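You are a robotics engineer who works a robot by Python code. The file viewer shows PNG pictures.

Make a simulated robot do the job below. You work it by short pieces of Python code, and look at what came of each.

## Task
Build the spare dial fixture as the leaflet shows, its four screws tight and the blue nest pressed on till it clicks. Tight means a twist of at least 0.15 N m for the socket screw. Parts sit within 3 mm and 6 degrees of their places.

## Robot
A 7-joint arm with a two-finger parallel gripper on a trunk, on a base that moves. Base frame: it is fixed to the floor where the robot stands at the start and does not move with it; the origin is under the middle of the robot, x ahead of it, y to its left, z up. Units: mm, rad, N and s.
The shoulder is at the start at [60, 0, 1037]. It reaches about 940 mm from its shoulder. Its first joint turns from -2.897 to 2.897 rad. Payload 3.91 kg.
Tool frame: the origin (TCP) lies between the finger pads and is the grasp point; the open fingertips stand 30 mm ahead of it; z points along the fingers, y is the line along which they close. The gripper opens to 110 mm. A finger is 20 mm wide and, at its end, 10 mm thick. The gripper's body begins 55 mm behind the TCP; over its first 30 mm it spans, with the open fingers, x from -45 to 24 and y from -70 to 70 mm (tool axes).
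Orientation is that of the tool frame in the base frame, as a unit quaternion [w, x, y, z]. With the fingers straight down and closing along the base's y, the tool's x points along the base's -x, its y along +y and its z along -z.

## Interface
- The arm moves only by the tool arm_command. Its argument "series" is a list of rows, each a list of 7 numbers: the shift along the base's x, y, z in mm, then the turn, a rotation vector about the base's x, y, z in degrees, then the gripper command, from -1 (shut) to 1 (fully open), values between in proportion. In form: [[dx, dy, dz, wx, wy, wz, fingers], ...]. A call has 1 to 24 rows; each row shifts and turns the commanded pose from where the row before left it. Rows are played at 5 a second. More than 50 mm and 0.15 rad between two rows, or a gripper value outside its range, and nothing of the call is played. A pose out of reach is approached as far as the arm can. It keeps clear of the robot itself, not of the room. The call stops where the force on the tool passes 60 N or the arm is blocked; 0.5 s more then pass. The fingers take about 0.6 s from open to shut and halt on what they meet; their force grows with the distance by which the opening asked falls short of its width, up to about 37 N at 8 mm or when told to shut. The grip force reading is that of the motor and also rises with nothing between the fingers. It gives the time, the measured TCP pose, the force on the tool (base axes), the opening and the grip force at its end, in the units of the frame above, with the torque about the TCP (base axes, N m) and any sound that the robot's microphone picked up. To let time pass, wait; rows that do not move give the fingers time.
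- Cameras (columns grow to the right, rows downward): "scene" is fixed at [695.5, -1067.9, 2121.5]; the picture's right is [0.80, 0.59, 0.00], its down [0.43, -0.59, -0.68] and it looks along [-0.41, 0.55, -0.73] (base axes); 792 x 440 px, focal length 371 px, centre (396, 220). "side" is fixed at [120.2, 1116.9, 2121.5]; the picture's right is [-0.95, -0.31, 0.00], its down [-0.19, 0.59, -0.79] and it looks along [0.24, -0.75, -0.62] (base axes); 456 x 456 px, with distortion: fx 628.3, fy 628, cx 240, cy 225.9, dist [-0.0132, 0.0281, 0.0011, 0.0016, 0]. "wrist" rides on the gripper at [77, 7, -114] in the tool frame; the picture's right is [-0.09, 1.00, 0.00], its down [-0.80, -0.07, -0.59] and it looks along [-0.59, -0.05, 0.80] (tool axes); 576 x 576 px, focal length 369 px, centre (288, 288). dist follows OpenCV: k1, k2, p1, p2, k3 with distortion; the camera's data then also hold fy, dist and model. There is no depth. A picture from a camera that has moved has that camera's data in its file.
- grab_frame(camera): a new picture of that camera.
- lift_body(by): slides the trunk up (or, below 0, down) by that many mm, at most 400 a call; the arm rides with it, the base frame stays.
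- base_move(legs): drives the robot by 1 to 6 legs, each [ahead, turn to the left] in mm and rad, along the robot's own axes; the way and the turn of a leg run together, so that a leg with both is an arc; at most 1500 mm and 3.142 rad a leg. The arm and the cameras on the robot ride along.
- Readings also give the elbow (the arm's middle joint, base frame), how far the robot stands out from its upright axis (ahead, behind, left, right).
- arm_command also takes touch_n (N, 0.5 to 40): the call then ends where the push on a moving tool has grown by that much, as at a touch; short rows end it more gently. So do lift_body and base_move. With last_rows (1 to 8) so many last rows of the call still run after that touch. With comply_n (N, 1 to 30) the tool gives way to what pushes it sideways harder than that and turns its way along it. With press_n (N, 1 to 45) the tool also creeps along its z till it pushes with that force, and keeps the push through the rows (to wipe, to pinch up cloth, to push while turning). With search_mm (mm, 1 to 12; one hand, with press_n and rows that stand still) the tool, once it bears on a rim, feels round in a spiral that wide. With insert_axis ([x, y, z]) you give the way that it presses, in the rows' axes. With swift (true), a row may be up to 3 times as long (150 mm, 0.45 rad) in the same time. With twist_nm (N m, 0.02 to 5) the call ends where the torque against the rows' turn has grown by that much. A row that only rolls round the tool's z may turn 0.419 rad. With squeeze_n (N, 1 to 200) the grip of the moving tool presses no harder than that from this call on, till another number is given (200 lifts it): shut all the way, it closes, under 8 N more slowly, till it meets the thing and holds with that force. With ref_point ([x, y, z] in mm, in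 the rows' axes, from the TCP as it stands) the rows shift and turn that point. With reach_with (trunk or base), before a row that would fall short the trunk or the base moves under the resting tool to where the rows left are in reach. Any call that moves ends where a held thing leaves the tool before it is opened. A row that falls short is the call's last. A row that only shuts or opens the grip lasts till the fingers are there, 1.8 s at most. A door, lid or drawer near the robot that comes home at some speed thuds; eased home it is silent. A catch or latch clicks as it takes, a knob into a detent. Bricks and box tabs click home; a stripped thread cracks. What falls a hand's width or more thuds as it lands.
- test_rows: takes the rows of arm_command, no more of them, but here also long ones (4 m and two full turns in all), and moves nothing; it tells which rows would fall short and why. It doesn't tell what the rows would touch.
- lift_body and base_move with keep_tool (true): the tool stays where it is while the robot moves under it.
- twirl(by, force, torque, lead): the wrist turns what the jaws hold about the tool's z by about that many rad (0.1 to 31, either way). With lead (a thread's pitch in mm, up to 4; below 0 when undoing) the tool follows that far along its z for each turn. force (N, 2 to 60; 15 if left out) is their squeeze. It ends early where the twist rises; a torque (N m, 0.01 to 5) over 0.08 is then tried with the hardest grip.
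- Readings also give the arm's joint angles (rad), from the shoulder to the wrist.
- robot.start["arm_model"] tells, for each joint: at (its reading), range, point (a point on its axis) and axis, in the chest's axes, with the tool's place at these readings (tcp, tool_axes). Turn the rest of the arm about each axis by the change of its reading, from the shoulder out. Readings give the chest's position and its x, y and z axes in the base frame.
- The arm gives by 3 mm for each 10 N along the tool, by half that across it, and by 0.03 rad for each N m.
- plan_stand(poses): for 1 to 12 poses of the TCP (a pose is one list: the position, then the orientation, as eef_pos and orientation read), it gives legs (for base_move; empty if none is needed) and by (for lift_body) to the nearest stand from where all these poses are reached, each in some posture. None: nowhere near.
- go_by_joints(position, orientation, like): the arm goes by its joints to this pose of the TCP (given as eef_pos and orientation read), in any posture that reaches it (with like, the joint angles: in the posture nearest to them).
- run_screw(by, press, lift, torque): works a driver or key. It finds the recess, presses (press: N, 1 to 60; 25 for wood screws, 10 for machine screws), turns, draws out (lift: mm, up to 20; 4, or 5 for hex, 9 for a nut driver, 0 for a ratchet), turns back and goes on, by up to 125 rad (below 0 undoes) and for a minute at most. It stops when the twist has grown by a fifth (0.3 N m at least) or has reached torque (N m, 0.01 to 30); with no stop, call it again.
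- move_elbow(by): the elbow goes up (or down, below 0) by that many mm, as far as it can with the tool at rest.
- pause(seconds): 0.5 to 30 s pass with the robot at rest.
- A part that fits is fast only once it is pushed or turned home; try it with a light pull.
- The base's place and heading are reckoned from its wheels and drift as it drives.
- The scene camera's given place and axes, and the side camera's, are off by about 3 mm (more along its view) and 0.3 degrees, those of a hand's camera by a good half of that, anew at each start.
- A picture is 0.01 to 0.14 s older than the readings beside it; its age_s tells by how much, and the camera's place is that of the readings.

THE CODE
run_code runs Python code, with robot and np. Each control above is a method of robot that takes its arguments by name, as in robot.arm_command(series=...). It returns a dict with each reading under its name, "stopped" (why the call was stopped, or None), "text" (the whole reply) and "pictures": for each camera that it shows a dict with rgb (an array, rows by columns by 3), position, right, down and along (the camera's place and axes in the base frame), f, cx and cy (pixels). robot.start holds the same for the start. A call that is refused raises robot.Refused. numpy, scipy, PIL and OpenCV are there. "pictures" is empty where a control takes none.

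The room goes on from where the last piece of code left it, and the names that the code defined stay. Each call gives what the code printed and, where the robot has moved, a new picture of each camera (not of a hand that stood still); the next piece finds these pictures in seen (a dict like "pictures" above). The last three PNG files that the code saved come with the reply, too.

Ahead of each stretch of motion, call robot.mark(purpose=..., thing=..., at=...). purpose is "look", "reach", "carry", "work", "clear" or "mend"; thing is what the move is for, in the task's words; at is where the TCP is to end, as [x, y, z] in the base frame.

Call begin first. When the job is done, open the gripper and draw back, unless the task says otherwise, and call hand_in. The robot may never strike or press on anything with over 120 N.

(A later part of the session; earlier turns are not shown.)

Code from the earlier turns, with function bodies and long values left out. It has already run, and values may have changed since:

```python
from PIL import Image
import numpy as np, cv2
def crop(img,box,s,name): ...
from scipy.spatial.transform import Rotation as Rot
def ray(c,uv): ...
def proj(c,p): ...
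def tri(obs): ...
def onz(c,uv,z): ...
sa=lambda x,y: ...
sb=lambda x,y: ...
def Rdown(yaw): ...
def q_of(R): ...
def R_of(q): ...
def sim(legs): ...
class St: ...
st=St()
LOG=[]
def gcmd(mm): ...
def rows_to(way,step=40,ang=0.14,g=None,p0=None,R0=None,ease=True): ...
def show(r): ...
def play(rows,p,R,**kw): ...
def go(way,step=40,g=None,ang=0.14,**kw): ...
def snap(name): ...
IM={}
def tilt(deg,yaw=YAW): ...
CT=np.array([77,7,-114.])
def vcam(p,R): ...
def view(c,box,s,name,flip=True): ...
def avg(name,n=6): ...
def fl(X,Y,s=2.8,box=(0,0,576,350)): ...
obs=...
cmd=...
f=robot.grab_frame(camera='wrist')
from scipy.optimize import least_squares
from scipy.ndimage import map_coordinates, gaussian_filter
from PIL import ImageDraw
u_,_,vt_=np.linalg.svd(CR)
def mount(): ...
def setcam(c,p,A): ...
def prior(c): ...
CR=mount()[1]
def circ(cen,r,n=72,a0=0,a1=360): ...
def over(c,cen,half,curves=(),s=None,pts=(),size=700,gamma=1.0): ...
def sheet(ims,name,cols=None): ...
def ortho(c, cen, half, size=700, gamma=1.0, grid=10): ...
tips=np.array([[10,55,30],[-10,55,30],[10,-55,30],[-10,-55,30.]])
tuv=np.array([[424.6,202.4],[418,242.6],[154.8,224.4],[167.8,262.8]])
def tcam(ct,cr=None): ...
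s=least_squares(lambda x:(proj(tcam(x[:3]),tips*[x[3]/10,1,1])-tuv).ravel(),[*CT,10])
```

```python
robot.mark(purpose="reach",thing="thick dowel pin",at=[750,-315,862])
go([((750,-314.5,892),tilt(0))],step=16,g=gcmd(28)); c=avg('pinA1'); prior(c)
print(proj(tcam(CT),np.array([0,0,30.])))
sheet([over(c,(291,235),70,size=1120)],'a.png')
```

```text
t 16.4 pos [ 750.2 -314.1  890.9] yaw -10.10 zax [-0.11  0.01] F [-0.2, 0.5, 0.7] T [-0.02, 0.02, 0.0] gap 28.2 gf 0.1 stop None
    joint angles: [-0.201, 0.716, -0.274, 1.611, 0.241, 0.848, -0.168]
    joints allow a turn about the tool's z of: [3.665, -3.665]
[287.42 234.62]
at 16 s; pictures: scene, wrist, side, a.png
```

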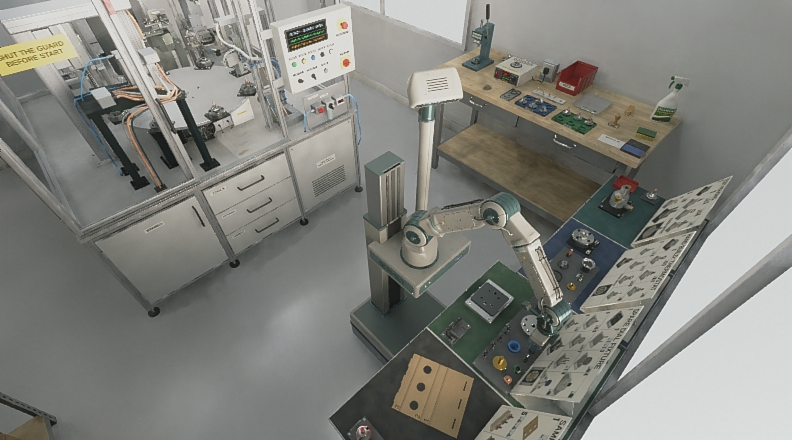

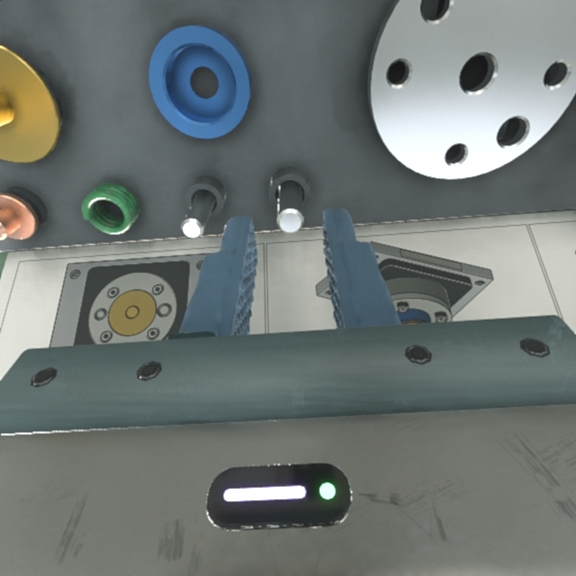

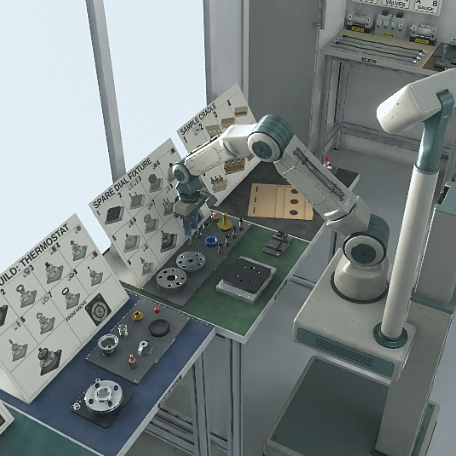

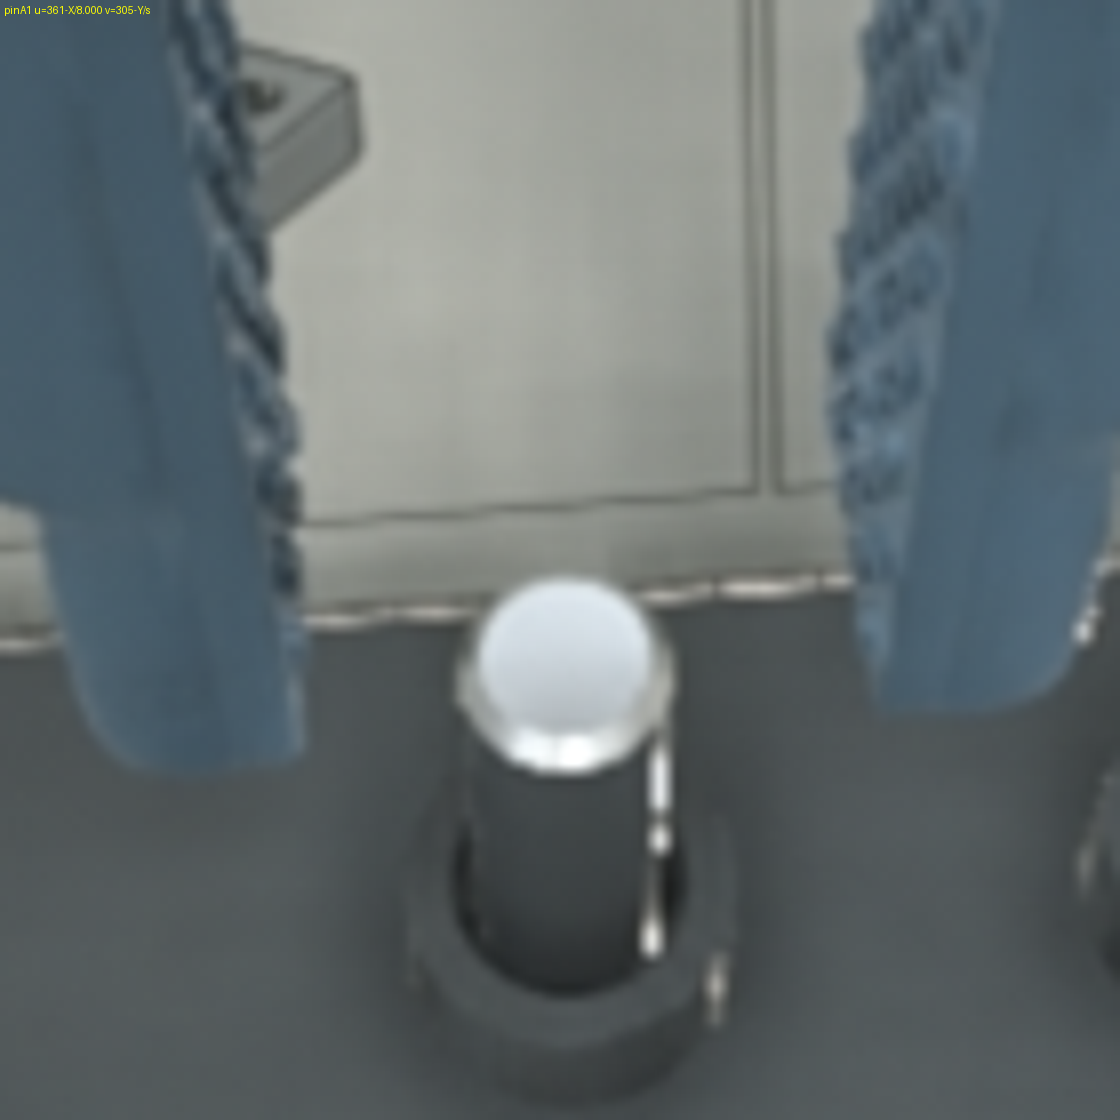

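```python
def edges(c,cen,r,pol=0,w=2.5,n=48,a0=0,a1=360,minmag=4):
    Pc=circ(cen,r,n,a0,a1);Po=circ(cen,r+.1,n,a0,a1);Pt=circ(cen,r,n,a0+.5,a1+.5)
    q=proj(c,Pc);t=proj(c,Pt)-q;nn=np.c_[t[:,1],-t[:,0]];nn/=np.linalg.norm(nn,axis=1)[:,None]
    nn*=np.sign(np.sum(nn*(proj(c,Po)-q),1))[:,None]
    if 'sm' not in c: c['sm']=[gaussian_filter(c['rgb'][...,k].astype(float),.5) for k in range(3)]
    s=np.arange(-w,w+.01,.1);out=[]
    for a,b in zip(q,nn):
        if not(3<a[0]<573 and 3<a[1]<330): continue
        L=a+s[:,None]*b
        f=lambda L:np.array([map_coordinates(ch,[L[:,1]-.5,L[:,0]-.5],order=1) for ch in c['sm']])
        G=f(L+.6*b)-f(L-.6*b)
        g=np.linalg.norm(G,axis=0)/1.73 if pol==0 else pol*G.mean(0)
        g=gaussian_filter(g,2,mode='nearest');i=np.argmax(g)
        if 0<i<len(s)-1 and g[i]>minmag: out.append(L[i])
    return np.array(out)
def backz(c,uv,z):
    uv=np.atleast_2d(uv);d=np.outer((uv[:,0]-288)/c['f'],c['right'])+np.outer((uv[:,1]-288)/c['f'],c['down'])+c['along']
    return c['position']+d*((z-c['position'][2])/d[:,2])[:,None]
def fitc(c,cen,r,pol=0,ws=(4,2.5,1.5),fixr=False,**kw):
    cen=np.array(cen,float)
    for w in ws:
        e=edges(c,cen,r,pol,w,**kw)
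        if len(e)<6: return None
        Q=backz(c,e,cen[2])[:,:2]
        s=least_squares(lambda x:np.linalg.norm(Q-x[:2],axis=1)-(r if fixr else x[2]),[*cen[:2],r],loss='cauchy',f_scale=.2)
        cen=np.array([*s.x[:2],cen[2]]);r=r if fixr else s.x[2]
    return cen,r,float(np.median(abs(s.fun))),len(e),e
CI={'cov':((715.9,-222.6,823.6),45.5,-1),'covC':((715.9,-222.6,823.6),6,1),'cov1':((748.8,-231.6,823.6),4,1),'cov2':((706.9,-255.1,823.6),4,1),'covA':((744.7,-206.2,823.6),6,1),'covB':((687,-239,823.6),5,1),'cov3':((724.7,-190,823.6),4,1),'cov4':((683.2,-213.7,823.6),4,1),'goldD':((672.7,-428.4,827),25,-1),'blue':((689,-339.5,821),20,0),'pinA':((748.8,-314.7,849),4.8,-1),'pinB':((740.6,-359.1,849),3.9,-1),'copD':((721.1,-463.5,821),12,-1)}
for k,(p,r_,pol) in CI.items():
    o={}
    for n in ['way1','tray1','tray2','pinA1']:
        if (k,n) in [('pinA','way1'),('goldD','pinA1'),('copD','pinA1')]: continue
        f=fitc(IM[n],p,r_,pol)
        if f is None or f[3]<25: continue
        print('  ',k,n,f[0],'r %.2f res %.2f n %d'%f[1:4]); o[n]=proj(IM[n],f[0])
    if len(o)>1: obs[k]=o; print(k,*tri([(IM[n],uv) for n,uv in o.items()]))
```

```text
cov way1 [ 716.05 -222.98  823.6 ] r 45.80 res 0.12 n 48
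   cov tray1 [ 715.51 -222.32  823.6 ] r 45.83 res 0.07 n 48
   cov tray2 [ 716.1 -222.4  823.6] r 45.62 res 0.06 n 37
   cov pinA1 [ 715.98 -220.86  823.6 ] r 45.78 res 0.04 n 27
cov [ 715.79 -222.3   824.07] [0.84, 0.37, 0.34, 1.15]
   covC way1 [ 715.91 -223.4   823.6 ] r 6.83 res 0.25 n 48
   covC tray1 [ 714.7  -222.32  823.6 ] r 7.04 res 0.11 n 48
   covC tray2 [ 715.48 -222.94  823.6 ] r 6.96 res 0.06 n 42
   covC pinA1 [ 715.37 -221.51  823.6 ] r 7.07 res 0.07 n 40
covC [ 715.21 -222.71  824.08] [0.99, 0.71, 0.42, 0.93]
   cov1 way1 [ 748.2  -232.44  823.6 ] r 4.11 res 0.18 n 48
   cov1 tray1 [ 747.57 -231.5   823.6 ] r 4.56 res 0.18 n 48
   cov1 tray2 [ 747.95 -231.73  823.6 ] r 4.52 res 0.10 n 40
   cov1 pinA1 [ 747.96 -230.35  823.6 ] r 4.57 res 0.08 n 41
cov1 [ 747.82 -231.58  823.85] [0.96, 0.33, 0.23, 1.08]
   cov2 way1 [ 706.23 -255.91  823.6 ] r 3.90 res 0.16 n 48
   cov2 tray1 [ 705.7  -254.87  823.6 ] r 4.55 res 0.11 n 46
   cov2 tray2 [ 706.49 -255.45  823.6 ] r 4.63 res 0.11 n 47
   cov2 pinA1 [ 706.36 -254.12  823.6 ] r 4.74 res 0.13 n 44
cov2 [ 706.39 -254.96  822.99] [0.72, 0.57, 0.4, 0.96]
   covA way1 [ 744.52 -207.3   823.6 ] r 5.85 res 0.23 n 48
   covA tray1 [ 743.85 -205.81  823.6 ] r 6.57 res 0.16 n 48
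   covA tray2 [ 744.34 -206.52  823.6 ] r 6.28 res 0.08 n 43
   covA pinA1 [ 744.31 -204.98  823.6 ] r 6.36 res 0.08 n 45
covA [ 744.28 -206.16  823.61] [1.12, 0.54, 0.35, 1.06]
   covB way1 [ 686.59 -239.88  823.6 ] r 4.93 res 0.24 n 48
   covB tray1 [ 685.69 -238.88  823.6 ] r 5.37 res 0.12 n 48
   covB tray2 [ 686.63 -239.43  823.6 ] r 5.48 res 0.10 n 44
covB [ 686.41 -239.31  823.21] [0.57, 0.79, 0.26]
   cov3 way1 [ 724.35 -191.17  823.6 ] r 3.94 res 0.20 n 48
   cov3 tray1 [ 723.74 -189.8   823.6 ] r 4.62 res 0.14 n 47
   cov3 tray2 [ 724.53 -190.48  823.6 ] r 4.46 res 0.08 n 48
   cov3 pinA1 [ 724.44 -188.89  823.6 ] r 4.51 res 0.07 n 47
cov3 [ 724.29 -190.12  823.65] [0.98, 0.63, 0.44, 1.04]
   cov4 way1 [ 683.05 -214.68  823.6 ] r 4.09 res 0.21 n 48
   cov4 tray1 [ 682.14 -213.49  823.6 ] r 4.47 res 0.11 n 48
cov4 [ 682.66 -214.03  823.43] [0.75, 0.75]
   goldD way1 [ 671.08 -428.2   827.  ] r 24.91 res 0.23 n 45
   goldD tray1 [ 672.05 -426.65  827.  ] r 24.98 res 0.19 n 43
   goldD tray2 [ 672.94 -426.96  827.  ] r 24.88 res 0.15 n 43
goldD [ 672.64 -428.36  824.37] [0.02, 0.41, 0.39]
   blue way1 [ 690.07 -339.37  821.  ] r 21.94 res 0.10 n 48
   blue tray1 [ 689.05 -339.86  821.  ] r 22.00 res 0.07 n 48
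   blue tray2 [ 689.72 -339.56  821.  ] r 21.95 res 0.04 n 48
   blue pinA1 [ 689.49 -338.63  821.  ] r 22.01 res 0.04 n 48
blue [ 689.41 -339.27  821.67] [0.31, 0.57, 0.3, 0.78]
   pinA tray1 [ 749.18 -315.21  849.  ] r 5.41 res 0.10 n 39
   pinA tray2 [ 749.11 -314.29  849.  ] r 6.05 res 0.10 n 45
   pinA pinA1 [ 749.3  -313.25  849.  ] r 6.06 res 0.10 n 45
pinA [ 747.36 -313.59  853.39] [0.39, 0.53, 0.87]
   pinB way1 [ 741.42 -358.86  849.  ] r 5.16 res 0.26 n 48
   pinB tray1 [ 740.47 -359.89  849.  ] r 5.12 res 0.16 n 48
   pinB tray2 [ 741.06 -359.19  849.  ] r 5.02 res 0.09 n 43
   pinB pinA1 [ 741.97 -359.47  849.  ] r 4.11 res 0.05 n 45
pinB [ 740.59 -359.01  850.3 ] [0.22, 0.63, 0.16, 0.78]
   copD way1 [ 721.43 -463.02  821.  ] r 13.38 res 0.32 n 43
   copD tray1 [ 720.51 -464.06  821.  ] r 13.09 res 0.17 n 42
   copD tray2 [ 721.44 -463.92  821.  ] r 12.98 res 0.21 n 42
copD [ 720.56 -462.89  822.43] [0.17, 0.4, 0.51]
at 16 s; pictures: none, as the robot has not moved
```

```python
obs['pinA']={'tray2':(345-241/7.429,221-180/7.429),'tray1':(258-(802-520)/8.667,224-192/8.667),'pinA1':(361-565/8,305-655/8),'leafL':fl(1232,903)}
obs['pinB']={'tray2':(271-275/7.429,227-(700-520)/7.429),'tray1':(201-(822-520)/8.667,229-(713-520)/8.667),'way1':(413-(1268-1040)/10.4,254-(693-520)/10.4),'pinA1':proj(IM['pinA1'],np.array([741.97,-359.47,849])),'leafL':fl(1414,885)}
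FT=[(1,1,110,(424.6,202.4)),(-1,1,110,(418,242.6)),(1,-1,110,(154.8,224.4)),(-1,-1,110,(167.8,262.8)),(1,1,28,(322.9,210.4)),(1,-1,28,(251,216))]
PT={};MO=np.zeros(6);SIG={}
def toolpose(c):
    p,A=c['pri'];R=Rot.from_matrix(A.T@CR);return p-R.apply(CT),R
def mcam(p,R,m=None):
    m=MO if m is None else m
    A=R.apply(Rot.from_rotvec(m[3:6],degrees=True).apply(CR))
    return dict(position=p+R.apply(CT+m[:3]),right=A[0],down=A[1],along=A[2],f=369,cx=288,cy=288)
def BA(verbose=True,samez=()):
    global MO
    keys=[k for k,o in obs.items() if len(o)>1]
    names=sorted({n for k in keys for n in obs[k]});tp={n:toolpose(IM[n]) for n in names}
    x0=np.r_[MO,9.4,.9,30,np.zeros(6*len(names)),np.concatenate([tri([(IM[n],uv) for n,uv in obs[k].items()])[0] for k in keys])]
    idx={n:[i for i,k in enumerate(keys) if n in obs[k]] for n in names}
    UV={n:np.array([obs[keys[i]][n] for i in idx[n]]) for n in names}
    SG={n:np.array([[SIG.get(keys[i],.4)] for i in idx[n]]) for n in names}
    def pose(x,j,n):
        d=x[9+6*j:15+6*j];return tp[n][0]+d[:3],Rot.from_rotvec(d[3:],degrees=True)*tp[n][1]
    def f(x):
        m=x[:6];pts=x[9+6*len(names):].reshape(-1,3)
        res=[CR@m[:3]/[1.2,1.2,2.5],m[3:]/.15,(x[6:9]-[9.4,.9,30])/[1,.5,.7],(x[9:9+6*len(names)].reshape(-1,6)/[.45,.45,.45,.06,.06,.06]).ravel()]
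        tc=mcam(np.zeros(3),Rot.identity(),m)
        res.append(((proj(tc,np.array([[a*x[6],b*(g/2+x[7]),x[8]] for a,b,g,_ in FT]))-np.array([t[3] for t in FT]))/.6).ravel())
        for j,n in enumerate(names):
            e=((proj(mcam(*pose(x,j,n),m),pts[idx[n]])-UV[n])/SG[n]).ravel();res.append(e/(1+(e/2)**2)**.25)
        for gp in samez:
            z=pts[[keys.index(k) for k in gp if k in keys],2];res.append((z-z.mean())/.1)
        return np.concatenate(res)
    s=least_squares(f,x0);x=s.x;MO=x[:6].copy();C=np.sqrt(np.diag(np.linalg.inv(s.jac.T@s.jac)))
    for j,n in enumerate(names):
        IM[n]['tp']=pose(x,j,n);IM[n].update(mcam(*pose(x,j,n)))
        if verbose: print(n,IM[n]['tp'][0],x[9+6*j:15+6*j])
    print('mount',MO,'+-',C[:6],'finger',x[6:9],'cost',s.cost,len(s.fun)-len(x))
    for k,p,sd in zip(keys,x[9+6*len(names):].reshape(-1,3),C[9+6*len(names):].reshape(-1,3)):
        PT[k]=p
        if verbose is True or (verbose and k.startswith(verbose)): print(k,p,sd,[round(float(np.linalg.norm(proj(IM[n],p)-uv)),1) for n,uv in obs[k].items()])
SIG.update(cov=.2,blue=.2)
SZ=[['covC','cov1','cov2','cov3','cov4','covA','covB']]
BA(samez=SZ)
```

```text
leafL [ 723.1  -214.89 1047.8 ] [ 0.05 -0.05  0.17 -0.01 -0.   -0.01]
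pinA1 [ 749.63 -315.29  890.98] [-0.02 -0.59 -0.24 -0.01 -0.   -0.01]
tray1 [ 726.7  -260.32  998.98] [ 0.44 -0.12 -0.15 -0.01 -0.01  0.01]
tray2 [ 739.16 -326.11  938.51] [-0.25  0.47  0.2   0.02  0.   -0.01]
way1 [ 558.09 -430.86 1068.85] [-0.23  0.29  0.03  0.02  0.01  0.05]
mount [-1.76 -1.27  2.55 -0.15 -0.   -0.06] +- [0.45 0.29 0.67 0.09 0.11 0.08] finger [ 9.54  0.96 29.84] cost 22.07083762949721 88
pinA [ 749.44 -314.64  851.49] [0.63 0.36 1.17] [0.2, 0.2, 0.3, 0.5]
pinB [ 742.08 -359.49  849.68] [0.55 0.42 0.99] [0.3, 0.1, 0.2, 0.4, 0.5]
covC [ 716.73 -223.44  821.83] [0.52 0.42 0.98] [0.5, 0.3, 0.0, 0.1]
cov1 [ 749.22 -232.27  821.84] [0.58 0.41 0.98] [0.3, 0.3, 0.2, 0.1]
cov2 [ 707.74 -255.92  821.82] [0.5  0.37 0.98] [0.1, 0.3, 0.1, 0.1]
covA [ 745.6  -206.97  821.83] [0.58 0.46 0.98] [0.4, 0.3, 0.1, 0.1]
covB [ 687.87 -239.92  821.83] [0.5  0.4  0.98] [0.2, 0.3, 0.2]
gold [ 674.57 -428.67  865.77] [0.48 0.51 0.94] [0.8, 0.2, 0.5]
cop [ 722.8  -463.54  832.84] [0.6  0.65 1.12] [0.7, 0.6, 0.2]
bolt [ 736.85 -499.16  807.14] [0.67 0.78 1.2 ] [0.3, 0.4, 0.2]
s1 [ 646.2  -301.42  848.96] [0.48 0.38 0.99] [0.2, 0.2]
s2 [ 637.93 -346.89  850.09] [0.48 0.41 0.94] [0.0, 0.0]
s3 [ 629.59 -392.07  850.97] [0.49 0.46 0.93] [0.1, 0.2]
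blue [ 690.92 -339.72  820.58] [0.47 0.35 0.9 ] [0.2, 0.3, 0.1, 0.1]
cov [ 717.14 -223.23  822.7 ] [0.52 0.42 1.01] [0.2, 0.2, 0.0, 0.1]
cov3 [ 725.74 -190.94  821.83] [0.55 0.5  0.98] [0.1, 0.3, 0.1, 0.0]
cov4 [ 684.23 -214.57  821.83] [0.54 0.47 0.98] [0.3, 0.2]
goldD [ 674.48 -428.45  822.38] [0.51 0.54 1.04] [0.1, 0.1, 0.0]
copD [ 722.33 -462.81  820.44] [0.6  0.66 1.13] [0.2, 0.1, 0.1]
at 16 s; pictures: none, as the robot has not moved
```

```python
def grip(g,n=1,**kw): return play([[0,0,0,0,0,0,float(g)]]*n,st.p,st.R,**kw)
def pic(name,n=6):
    c=avg(name,n);prior(c);c['cp']=st.p.copy();c['cR']=st.R;c['tp']=toolpose(c);c.update(mcam(*c['tp']));c['ja']=st.r['joint angles'];return c
go([((750,-314.1,859),tilt(0))],step=12)
c0=pic('pinA2')
grip(-1)
c=pic('pinA3')
sheet([over(c0,(291,255),60),over(c,(291,255),60)],'a.png')
```

```text
t 17.5 pos [ 749.7 -313.9  856.8] yaw -10.10 zax [0. 0.] F [-0.4, -0.3, 0.3] T [-0.03, 0.0, 0.02] gap 28.2 gf 0.0 stop None
    joint angles: [-0.188, 0.768, -0.255, 1.623, 0.255, 0.782, -0.178]
    joints allow a turn about the tool's z of: [3.665, -3.665]
t 18.0 pos [ 749.7 -313.9  856.7] yaw -10.10 zax [0. 0.] F [-1.0, 0.2, -0.4] T [0.0, -0.02, -0.03] gap 10.3 gf 37.5 stop None
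    mean force: [-0.2, -0.47, -0.14]
    joint angles: [-0.188, 0.768, -0.255, 1.623, 0.255, 0.782, -0.178]
    joints allow a turn about the tool's z of: [3.665, -3.665]
at 18 s; pictures: scene, wrist, side, a.png
```

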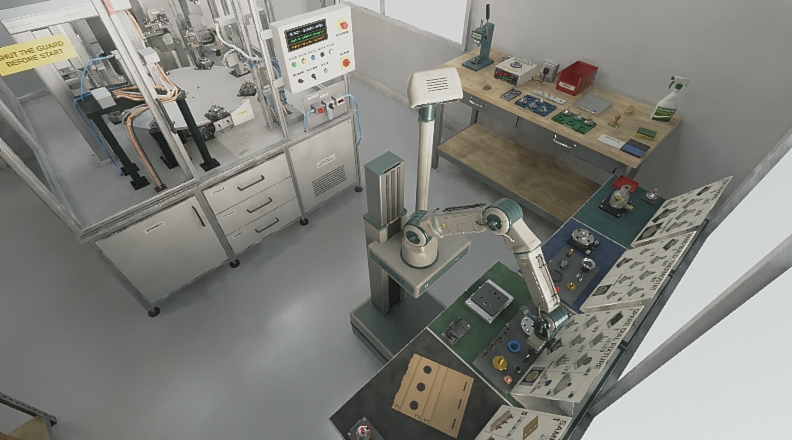

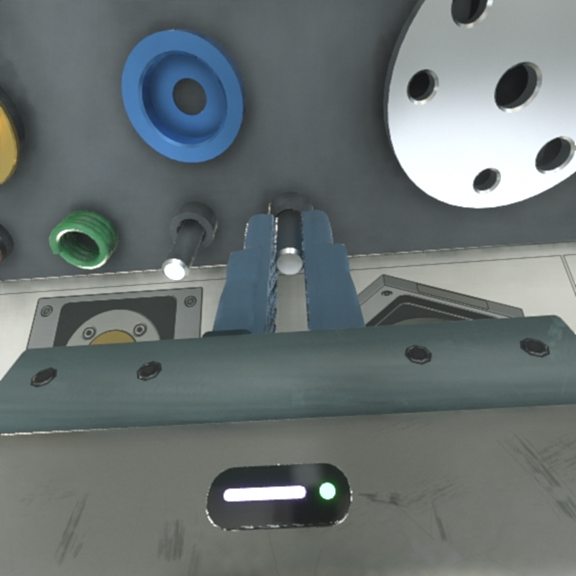

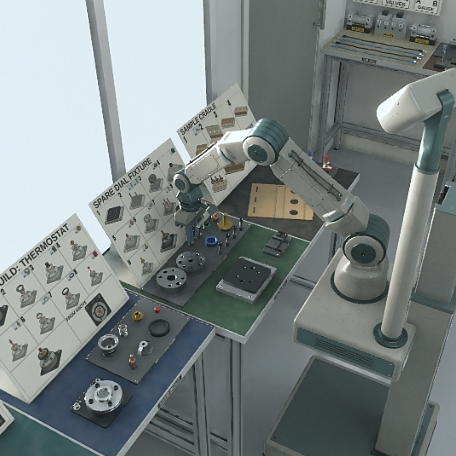

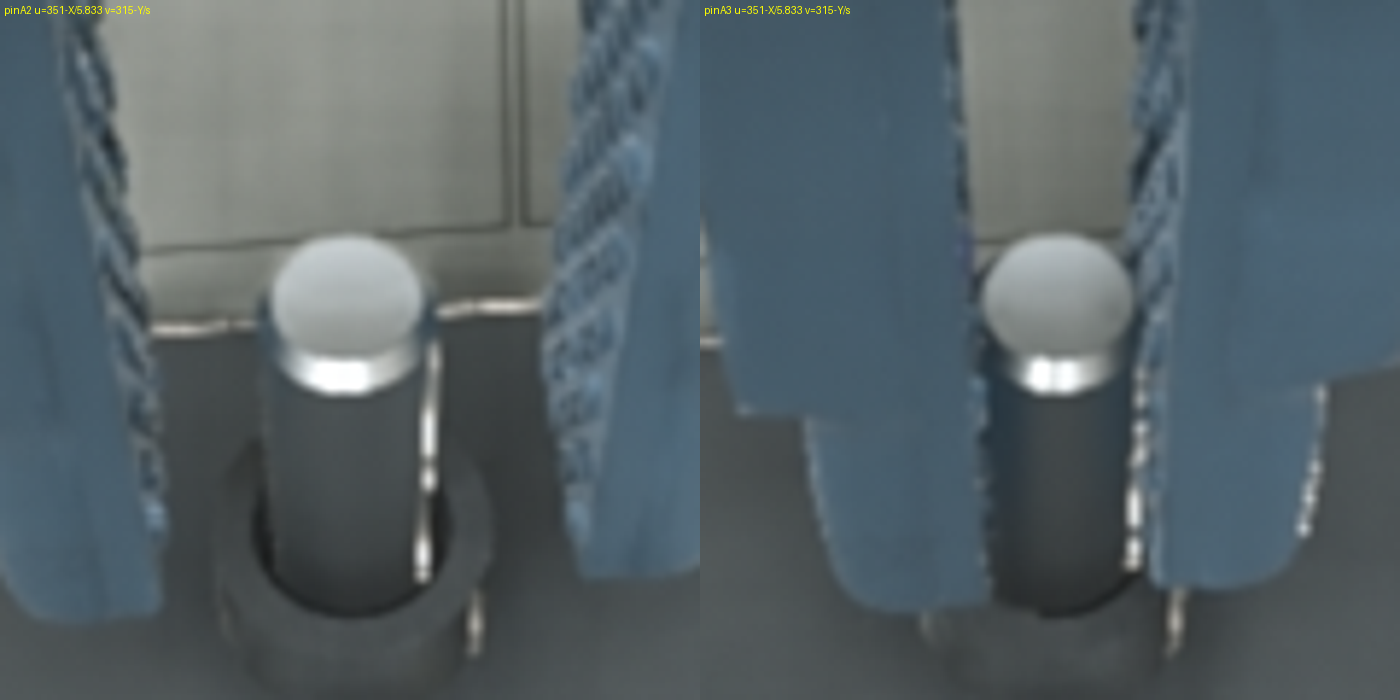

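```python
obs['pinA']['pinA2']=(351-347/5.833,315-297/5.833)
robot.mark(purpose="carry",thing="thick dowel pin",at=[539,-181,868])
go([((750,-314.1,885),tilt(0),14),((730,-300,930),tilt(0),30),((560,-225,950),tilt(0),40)])
c0=pic('plate1')
go([((539,-181,900),tilt(0),25)])
c=pic('plate2')
view(c0,(0,0,576,350),2.8,'a.png');view(c,(0,0,576,350),2.8,'b.png')
```

```text
t 20.3 pos [ 558.1 -224.5  949. ] yaw -10.10 zax [0. 0.] F [-0.3, -1.3, -1.0] T [0.0, 0.02, -0.05] gap 10.3 gf 37.2 stop None
    joint angles: [-0.48, 0.202, -0.333, 2.269, 0.108, 0.681, 0.072]
    joints allow a turn about the tool's z of: [4.014, -3.316]
t 21.3 pos [ 537.9 -181.8  898.7] yaw -10.10 zax [0. 0.] F [0.1, 0.7, 0.8] T [0.0, -0.01, 0.01] gap 10.3 gf 36.8 stop None
    joint angles: [-0.548, 0.284, -0.272, 2.363, 0.159, 0.506, 0.15]
    joints allow a turn about the tool's z of: [3.84, -4.363]
at 21 s; pictures: scene, wrist, side, a.png, b.png
```

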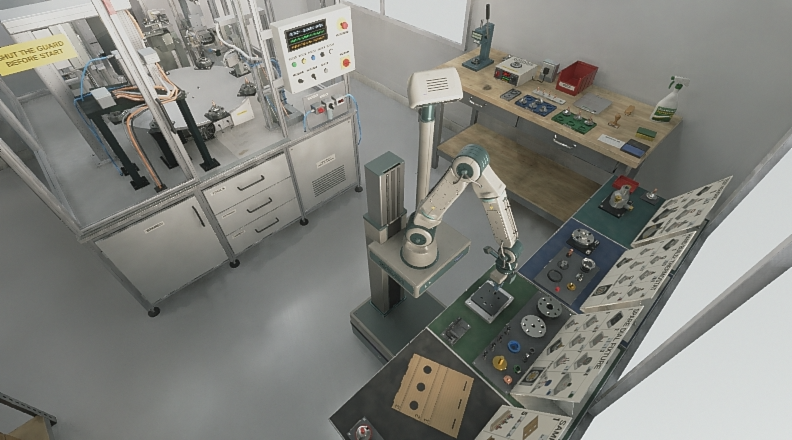

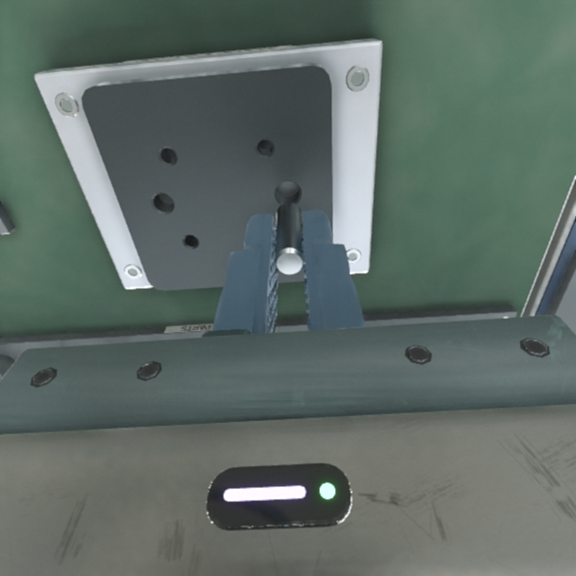

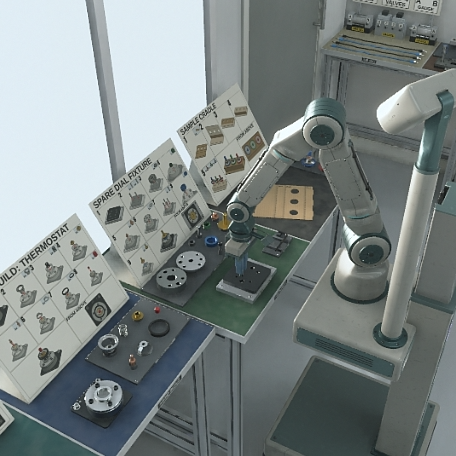

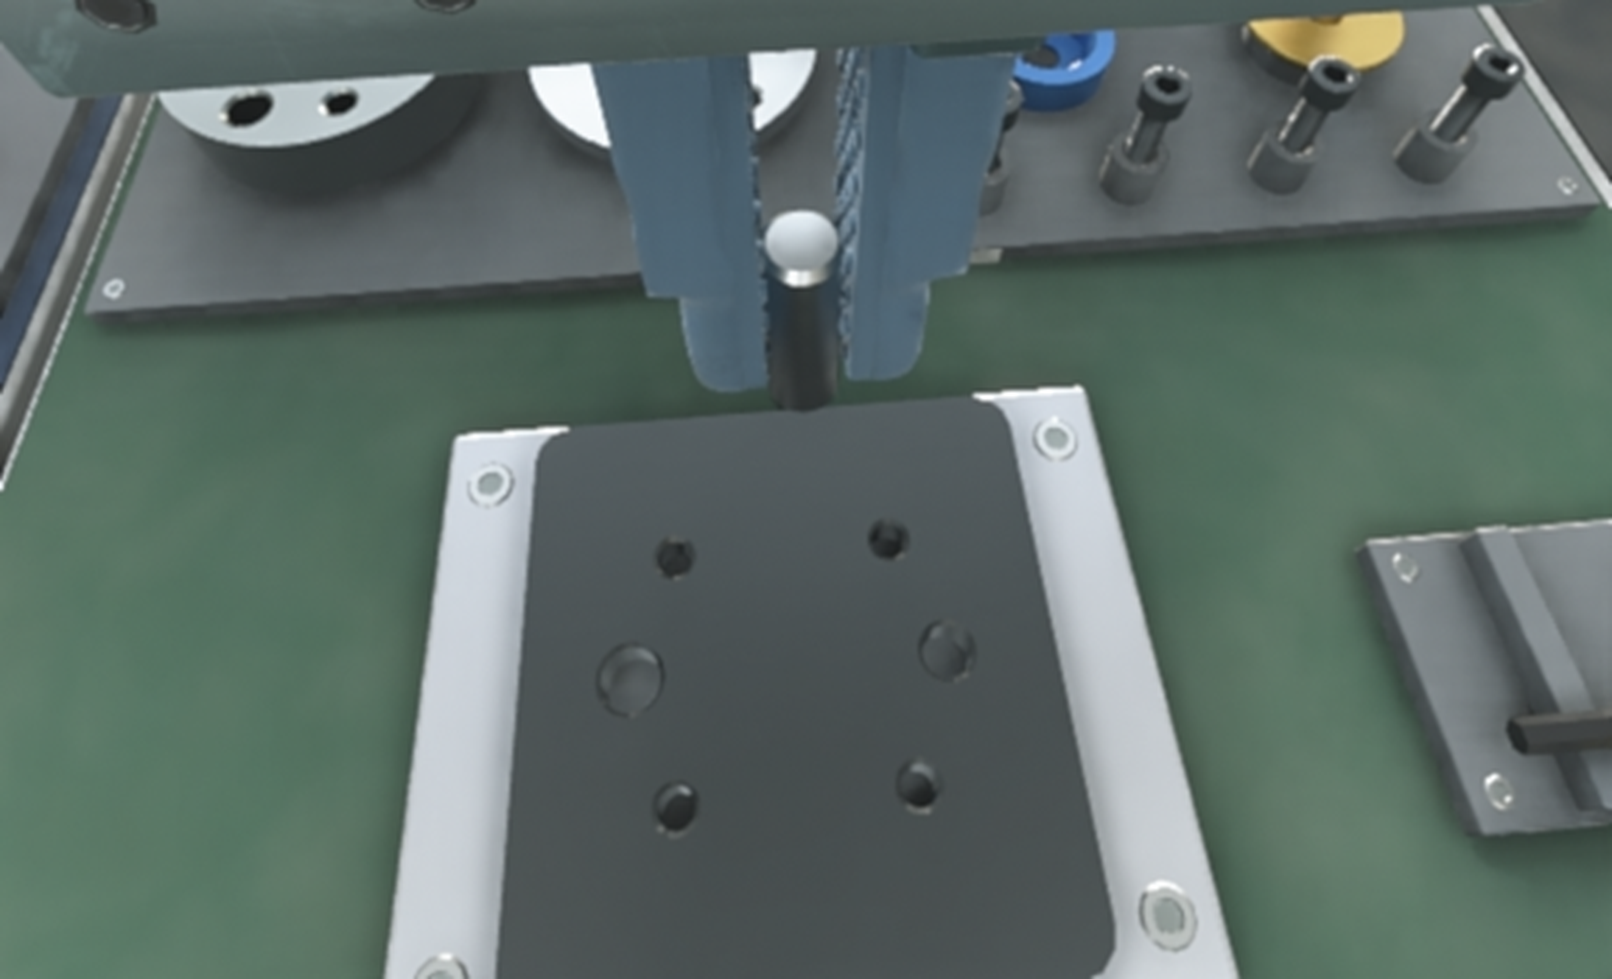

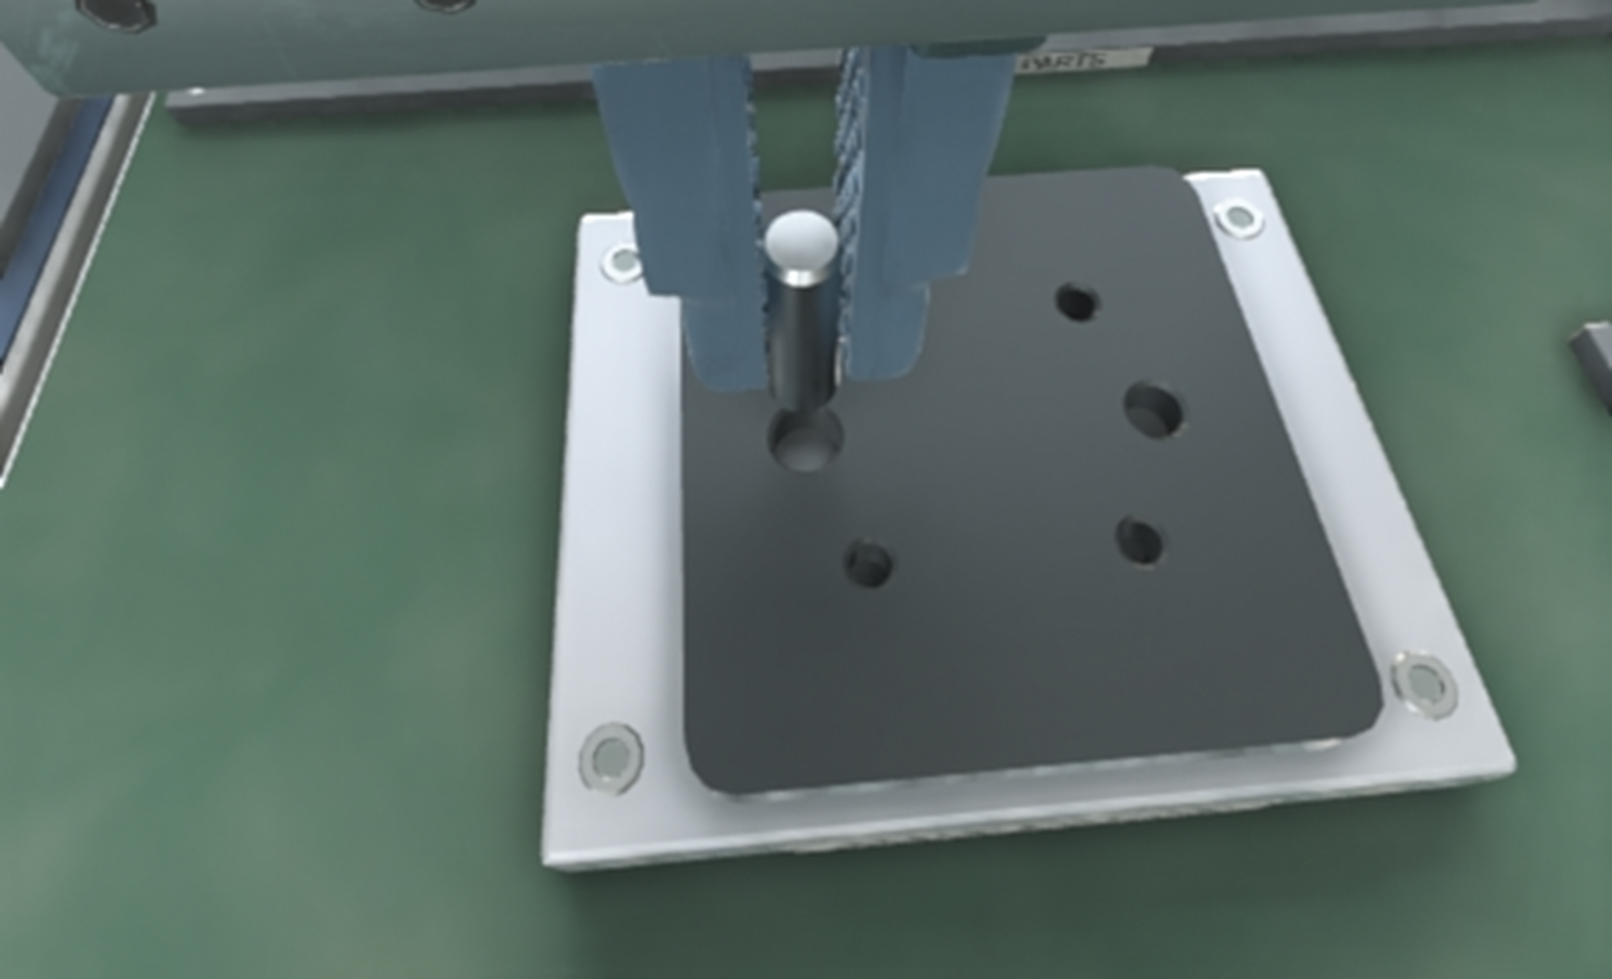

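```python
obs.update({
'hA':{'plate1':fl(630,680),'plate2':fl(806,438)},'hB':{'plate1':fl(947,650),'plate2':fl(1154,409)},
'tFR':{'plate1':fl(888,539),'plate2':fl(1078,302)},'tNR':{'plate1':fl(918,785),'plate2':fl(1140,541)},'tNL':{'plate1':fl(676,808),'plate2':fl(869,563)},
'bFR':{'plate1':fl(1055,438),'plate2':fl(1239,217),'way1':fl(310,857,2.6)},'bFL':{'plate1':fl(490,484),'plate2':fl(624,261)},'bNR':{'plate1':fl(1168,915),'plate2':fl(1425,684)},
'bolt2':{'plate1':fl(1568,185),'way1':fl(843,585,2.6)},
's4':{'plate1':fl(1498,62),'way1':fl(730,507,2.6)},
'houA':{'plate1':fl(246,108),'tray1':fl(136,846)},'hou4':{'plate1':fl(339,102),'tray1':fl(254,831)},
})
obs['s2']['plate1']=fl(1166,84);obs['s3']['plate1']=fl(1334,73)
def addc(k,n,r_,pol=0,p=None,ws=(4,2.5,1.5),**kw):
    f=fitc(IM[n],PT[k] if p is None else p,r_,pol,ws=ws,**kw)
    if f is None: print('none',k,n);return
    print('  ',k,n,f[0],'r %.2f res %.2f n %d'%f[1:4]); obs.setdefault(k,{})[n]=proj(IM[n],f[0]);return f
addc('blue','pinA2',22);addc('pinB','pinA2',4,-1)
for k,r_ in [('covC',6.8),('cov1',4.5),('cov2',4.5)]: addc(k,'pinA2',r_,1)
SZ+=[['hA','hB','tFR','tNR','tNL','tFL'],['bFR','bFL','bNR','bNL'],['s1','s2','s3','s4'],['bolt','bolt2'],['pinA','pinB']]
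BA(samez=SZ)
```

```text
blue pinA2 [ 690.65 -338.83  820.58] r 21.63 res 0.04 n 48
   pinB pinA2 [ 741.68 -358.79  849.68] r 3.99 res 0.04 n 43
   covC pinA2 [ 716.48 -223.    821.83] r 7.00 res 0.07 n 43
   cov1 pinA2 [ 748.87 -231.79  821.84] r 4.49 res 0.06 n 44
   cov2 pinA2 [ 707.46 -255.33  821.82] r 4.71 res 0.08 n 42
leafL [ 723.07 -214.88 1047.81] [ 0.02 -0.03  0.18 -0.01 -0.   -0.  ]
pinA1 [ 749.58 -315.1   890.98] [-0.06 -0.4  -0.24 -0.   -0.   -0.02]
pinA2 [ 748.99 -315.06  857.64] [ 0.14 -0.43  0.47  0.    0.01  0.02]
plate1 [ 558.15 -224.81  948.98] [-0.11 -0.03  0.04  0.02 -0.01 -0.  ]
plate2 [ 537.17 -181.55  898.58] [-0.2   0.2  -0.24  0.01  0.01  0.02]
tray1 [ 726.76 -260.45  998.74] [ 0.5  -0.26 -0.39 -0.02 -0.02  0.02]
tray2 [ 739.17 -325.98  938.42] [-0.24  0.59  0.12  0.02  0.   -0.01]
way1 [ 558.26 -430.8  1068.88] [-0.05  0.35  0.06  0.02  0.01 -0.  ]
mount [-1.9  -1.53  2.57 -0.24  0.05 -0.08] +- [0.4  0.26 0.64 0.08 0.09 0.07] finger [ 9.54  0.94 29.89] cost 34.848881789754586 134
pinA [ 749.84 -314.53  850.58] [0.51 0.28 0.88] [0.1, 0.3, 0.2, 0.7, 0.3]
pinB [ 741.6  -358.95  850.54] [0.49 0.37 0.88] [0.2, 0.1, 0.5, 0.2, 0.9, 0.1]
covC [ 716.55 -223.45  822.46] [0.45 0.32 0.86] [0.5, 0.3, 0.1, 0.1, 0.2]
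cov1 [ 748.92 -232.25  822.47] [0.5  0.32 0.86] [0.4, 0.3, 0.2, 0.1, 0.1]
cov2 [ 707.57 -255.83  822.45] [0.44 0.28 0.86] [0.1, 0.3, 0.1, 0.1, 0.1]
covA [ 745.32 -206.98  822.46] [0.5  0.36 0.86] [0.4, 0.2, 0.1, 0.1]
covB [ 687.76 -239.86  822.46] [0.44 0.32 0.86] [0.2, 0.3, 0.2]
gold [ 674.6  -428.38  865.65] [0.45 0.47 0.91] [0.8, 0.2, 0.6]
cop [ 722.79 -463.18  832.65] [0.56 0.6  1.07] [0.7, 0.6, 0.1]
bolt [ 736.8  -498.66  806.99] [0.6  0.63 0.99] [0.3, 0.4, 0.2]
s1 [ 646.25 -301.14  850.7 ] [0.43 0.33 0.78] [0.3, 1.0]
s2 [ 638.08 -346.47  850.72] [0.42 0.32 0.78] [0.1, 0.4, 0.4]
s3 [ 629.75 -391.86  850.74] [0.43 0.36 0.78] [0.2, 0.2, 0.3]
blue [ 690.85 -339.41  820.74] [0.41 0.29 0.82] [0.1, 0.4, 0.0, 0.0, 0.1]
cov [ 716.93 -223.23  823.38] [0.45 0.32 0.9 ] [0.2, 0.2, 0.0, 0.1]
cov3 [ 725.52 -190.99  822.46] [0.48 0.38 0.86] [0.1, 0.3, 0.1, 0.1]
cov4 [ 684.12 -214.55  822.47] [0.47 0.37 0.86] [0.2, 0.1]
goldD [ 674.5  -428.09  822.32] [0.46 0.48 0.99] [0.1, 0.1, 0.1]
copD [ 722.32 -462.44  820.24] [0.55 0.61 1.07] [0.1, 0.1, 0.1]
hA [ 535.8  -181.17  827.67] [0.52 0.36 1.19] [0.1, 0.1]
hB [ 524.31 -245.78  827.66] [0.48 0.43 1.19] [0.3, 0.3]
tFR [ 549.19 -241.14  827.67] [0.55 0.41 1.19] [0.2, 0.2]
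tNR [ 502.69 -232.31  827.67] [0.45 0.4  1.19] [0.1, 0.0]
tNL [ 511.26 -185.95  827.67] [0.47 0.36 1.19] [0.2, 0.2]
bFR [ 565.27 -290.12  815.99] [0.45 0.34 0.9 ] [0.2, 0.1, 0.1]
bFL [ 590.03 -154.18  816.  ] [0.56 0.39 0.91] [0.2, 0.2]
bNR [ 470.63 -272.96  815.99] [0.44 0.41 0.91] [0.1, 0.1]
bolt2 [ 602.19 -473.53  806.99] [0.58 0.59 0.99] [0.4, 0.5]
s4 [ 621.8  -436.96  850.73] [0.51 0.45 0.78] [0.1, 0.1]
houA [ 708.09 -101.07  837.7 ] [0.6  0.54 1.11] [0.1, 0.1]
hou4 [ 704.35 -126.02  836.84] [0.58 0.48 1.1 ] [0.3, 0.2]
at 21 s; pictures: none, as the robot has not moved
```

```python
for n in ['plate1','plate2']:
    for k,r_ in [('hA',6.9),('hB',5.9),('tFR',4.3),('tNR',4.3),('tNL',4.3)]:
        f=fitc(IM[n],PT[k],r_,0,ws=(1.5,1.2));print(n,k,f and f[:4])
TC=lambda:mcam(np.zeros(3),Rot.identity())
ptop=onz(TC(),(351-357/5.833,315-295/5.833),7.0);print(ptop)
def tool2w(c,P): p,R=c['tp'];return p+R.apply(P)
ims=[]
for n in ['plate1','plate2']:
    c=IM[n];ims.append(over(c,(289,225),55,[tool2w(c,circ(ptop,4.9,36)),tool2w(c,circ(ptop+[0,0,41.5],6,36)),tool2w(c,circ(ptop+[0,0,44],4.9,36)),circ(PT['hA'],6.9,36)],size=800,gamma=.7))
sheet(ims,'a.png')
for n in ['pinA1','pinA2','plate1','plate2']: 
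    if 'cp' in IM[n]: print(n,IM[n]['tp'][0]-IM[n]['cp'])
```

```text
plate1 hA (array([ 535.94, -180.64,  827.67]), np.float64(6.716656800276821), 0.09923637817182307, 39)
plate1 hB (array([ 524.01, -245.99,  827.66]), np.float64(6.180464480132699), 0.07564061063995675, 30)
plate1 tFR (array([ 549.21, -241.25,  827.67]), np.float64(4.432758632998603), 0.13292052596861526, 36)
plate1 tNR (array([ 502.76, -232.  ,  827.67]), np.float64(4.031087627867562), 0.10022035628207959, 38)
plate1 tNL (array([ 511.6 , -186.01,  827.67]), np.float64(4.292419864977455), 0.11063159651765408, 36)
plate2 hA (array([ 536.2 , -181.44,  827.67]), np.float64(6.90414127983837), 0.13199022930582238, 36)
plate2 hB (array([ 524.27, -245.49,  827.66]), np.float64(5.449876805544011), 0.12320569096251299, 38)
plate2 tFR (array([ 549.12, -241.35,  827.67]), np.float64(4.403068414481484), 0.06753607669640527, 32)
plate2 tNR (array([ 502.77, -232.28,  827.67]), np.float64(4.026483980202901), 0.09801567056064808, 37)
plate2 tNL (array([ 511.32, -185.82,  827.67]), np.float64(4.177532308889408), 0.0693696115277489, 36)
[-0.87  0.09  7.  ]
pinA2 [-1.01 -0.96 -1.36]
plate1 [-1.85  0.19 -1.02]
plate2 [-1.83 -0.55 -1.42]
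at 21 s; pictures: a.png
```

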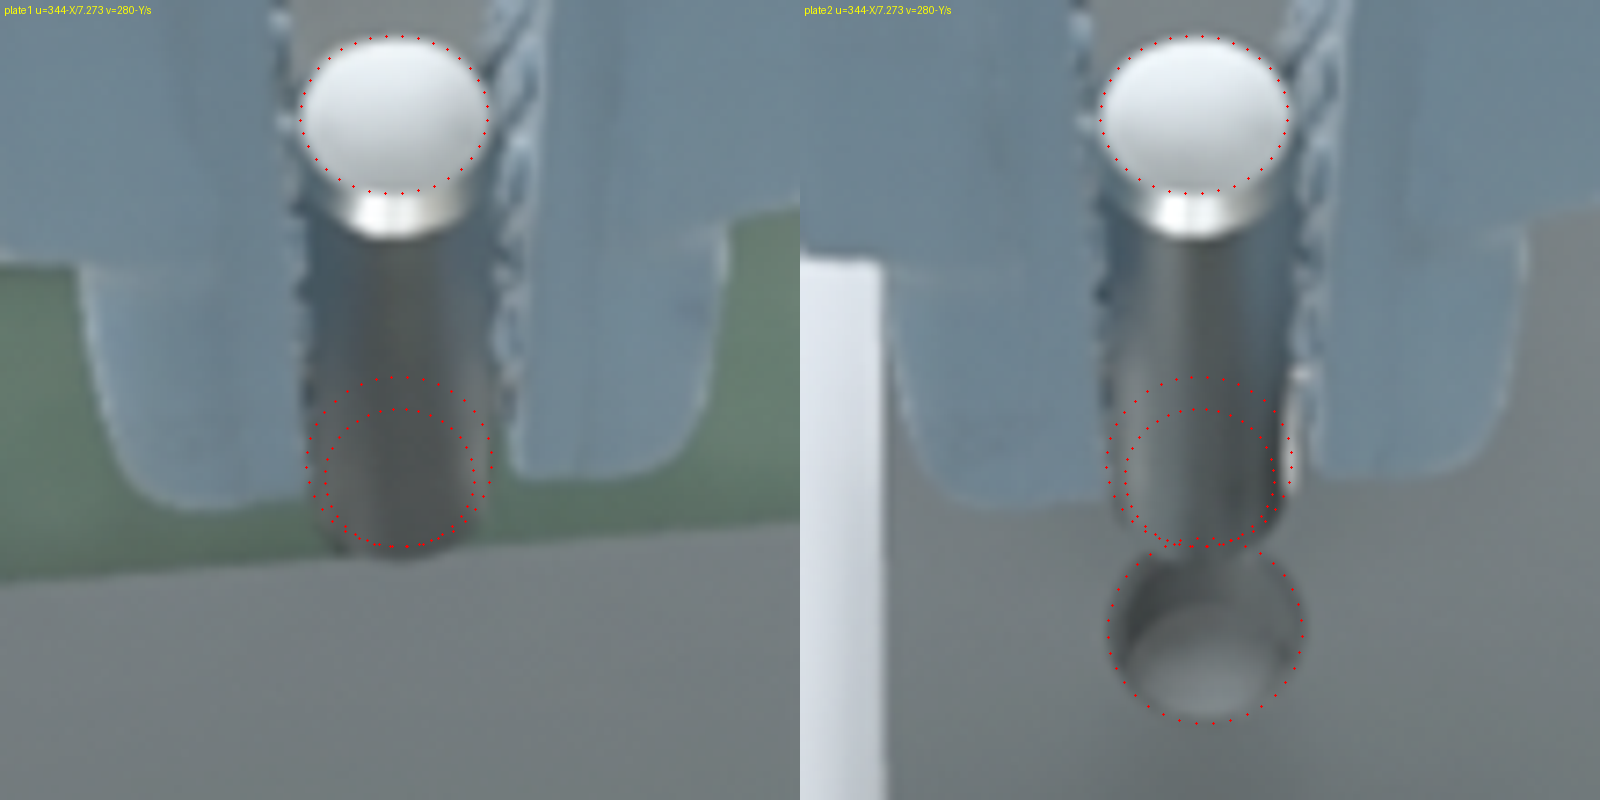

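```python
R0=tilt(0)
r=go([((537.1,-180.6,886),R0,7),((537.1,-180.6,874),R0,3),((537.1,-180.6,865),R0,1.2)],touch_n=8)
c=pic('pinA4');sheet([over(c,(289,225),55,size=800,gamma=.7)],'a.png')
```

```text
t 24.4 pos [ 537.3 -180.7  866. ] yaw -10.10 zax [0. 0.] F [0.2, -0.1, 4.0] T [0.0, 0.04, 0.0] gap 10.3 gf 37.0 stop None
    joint angles: [-0.506, 0.37, -0.227, 2.382, 0.211, 0.405, 0.103]
    joints allow a turn about the tool's z of: [3.84, -4.363]
at 24 s; pictures: scene, wrist, side, a.png
```

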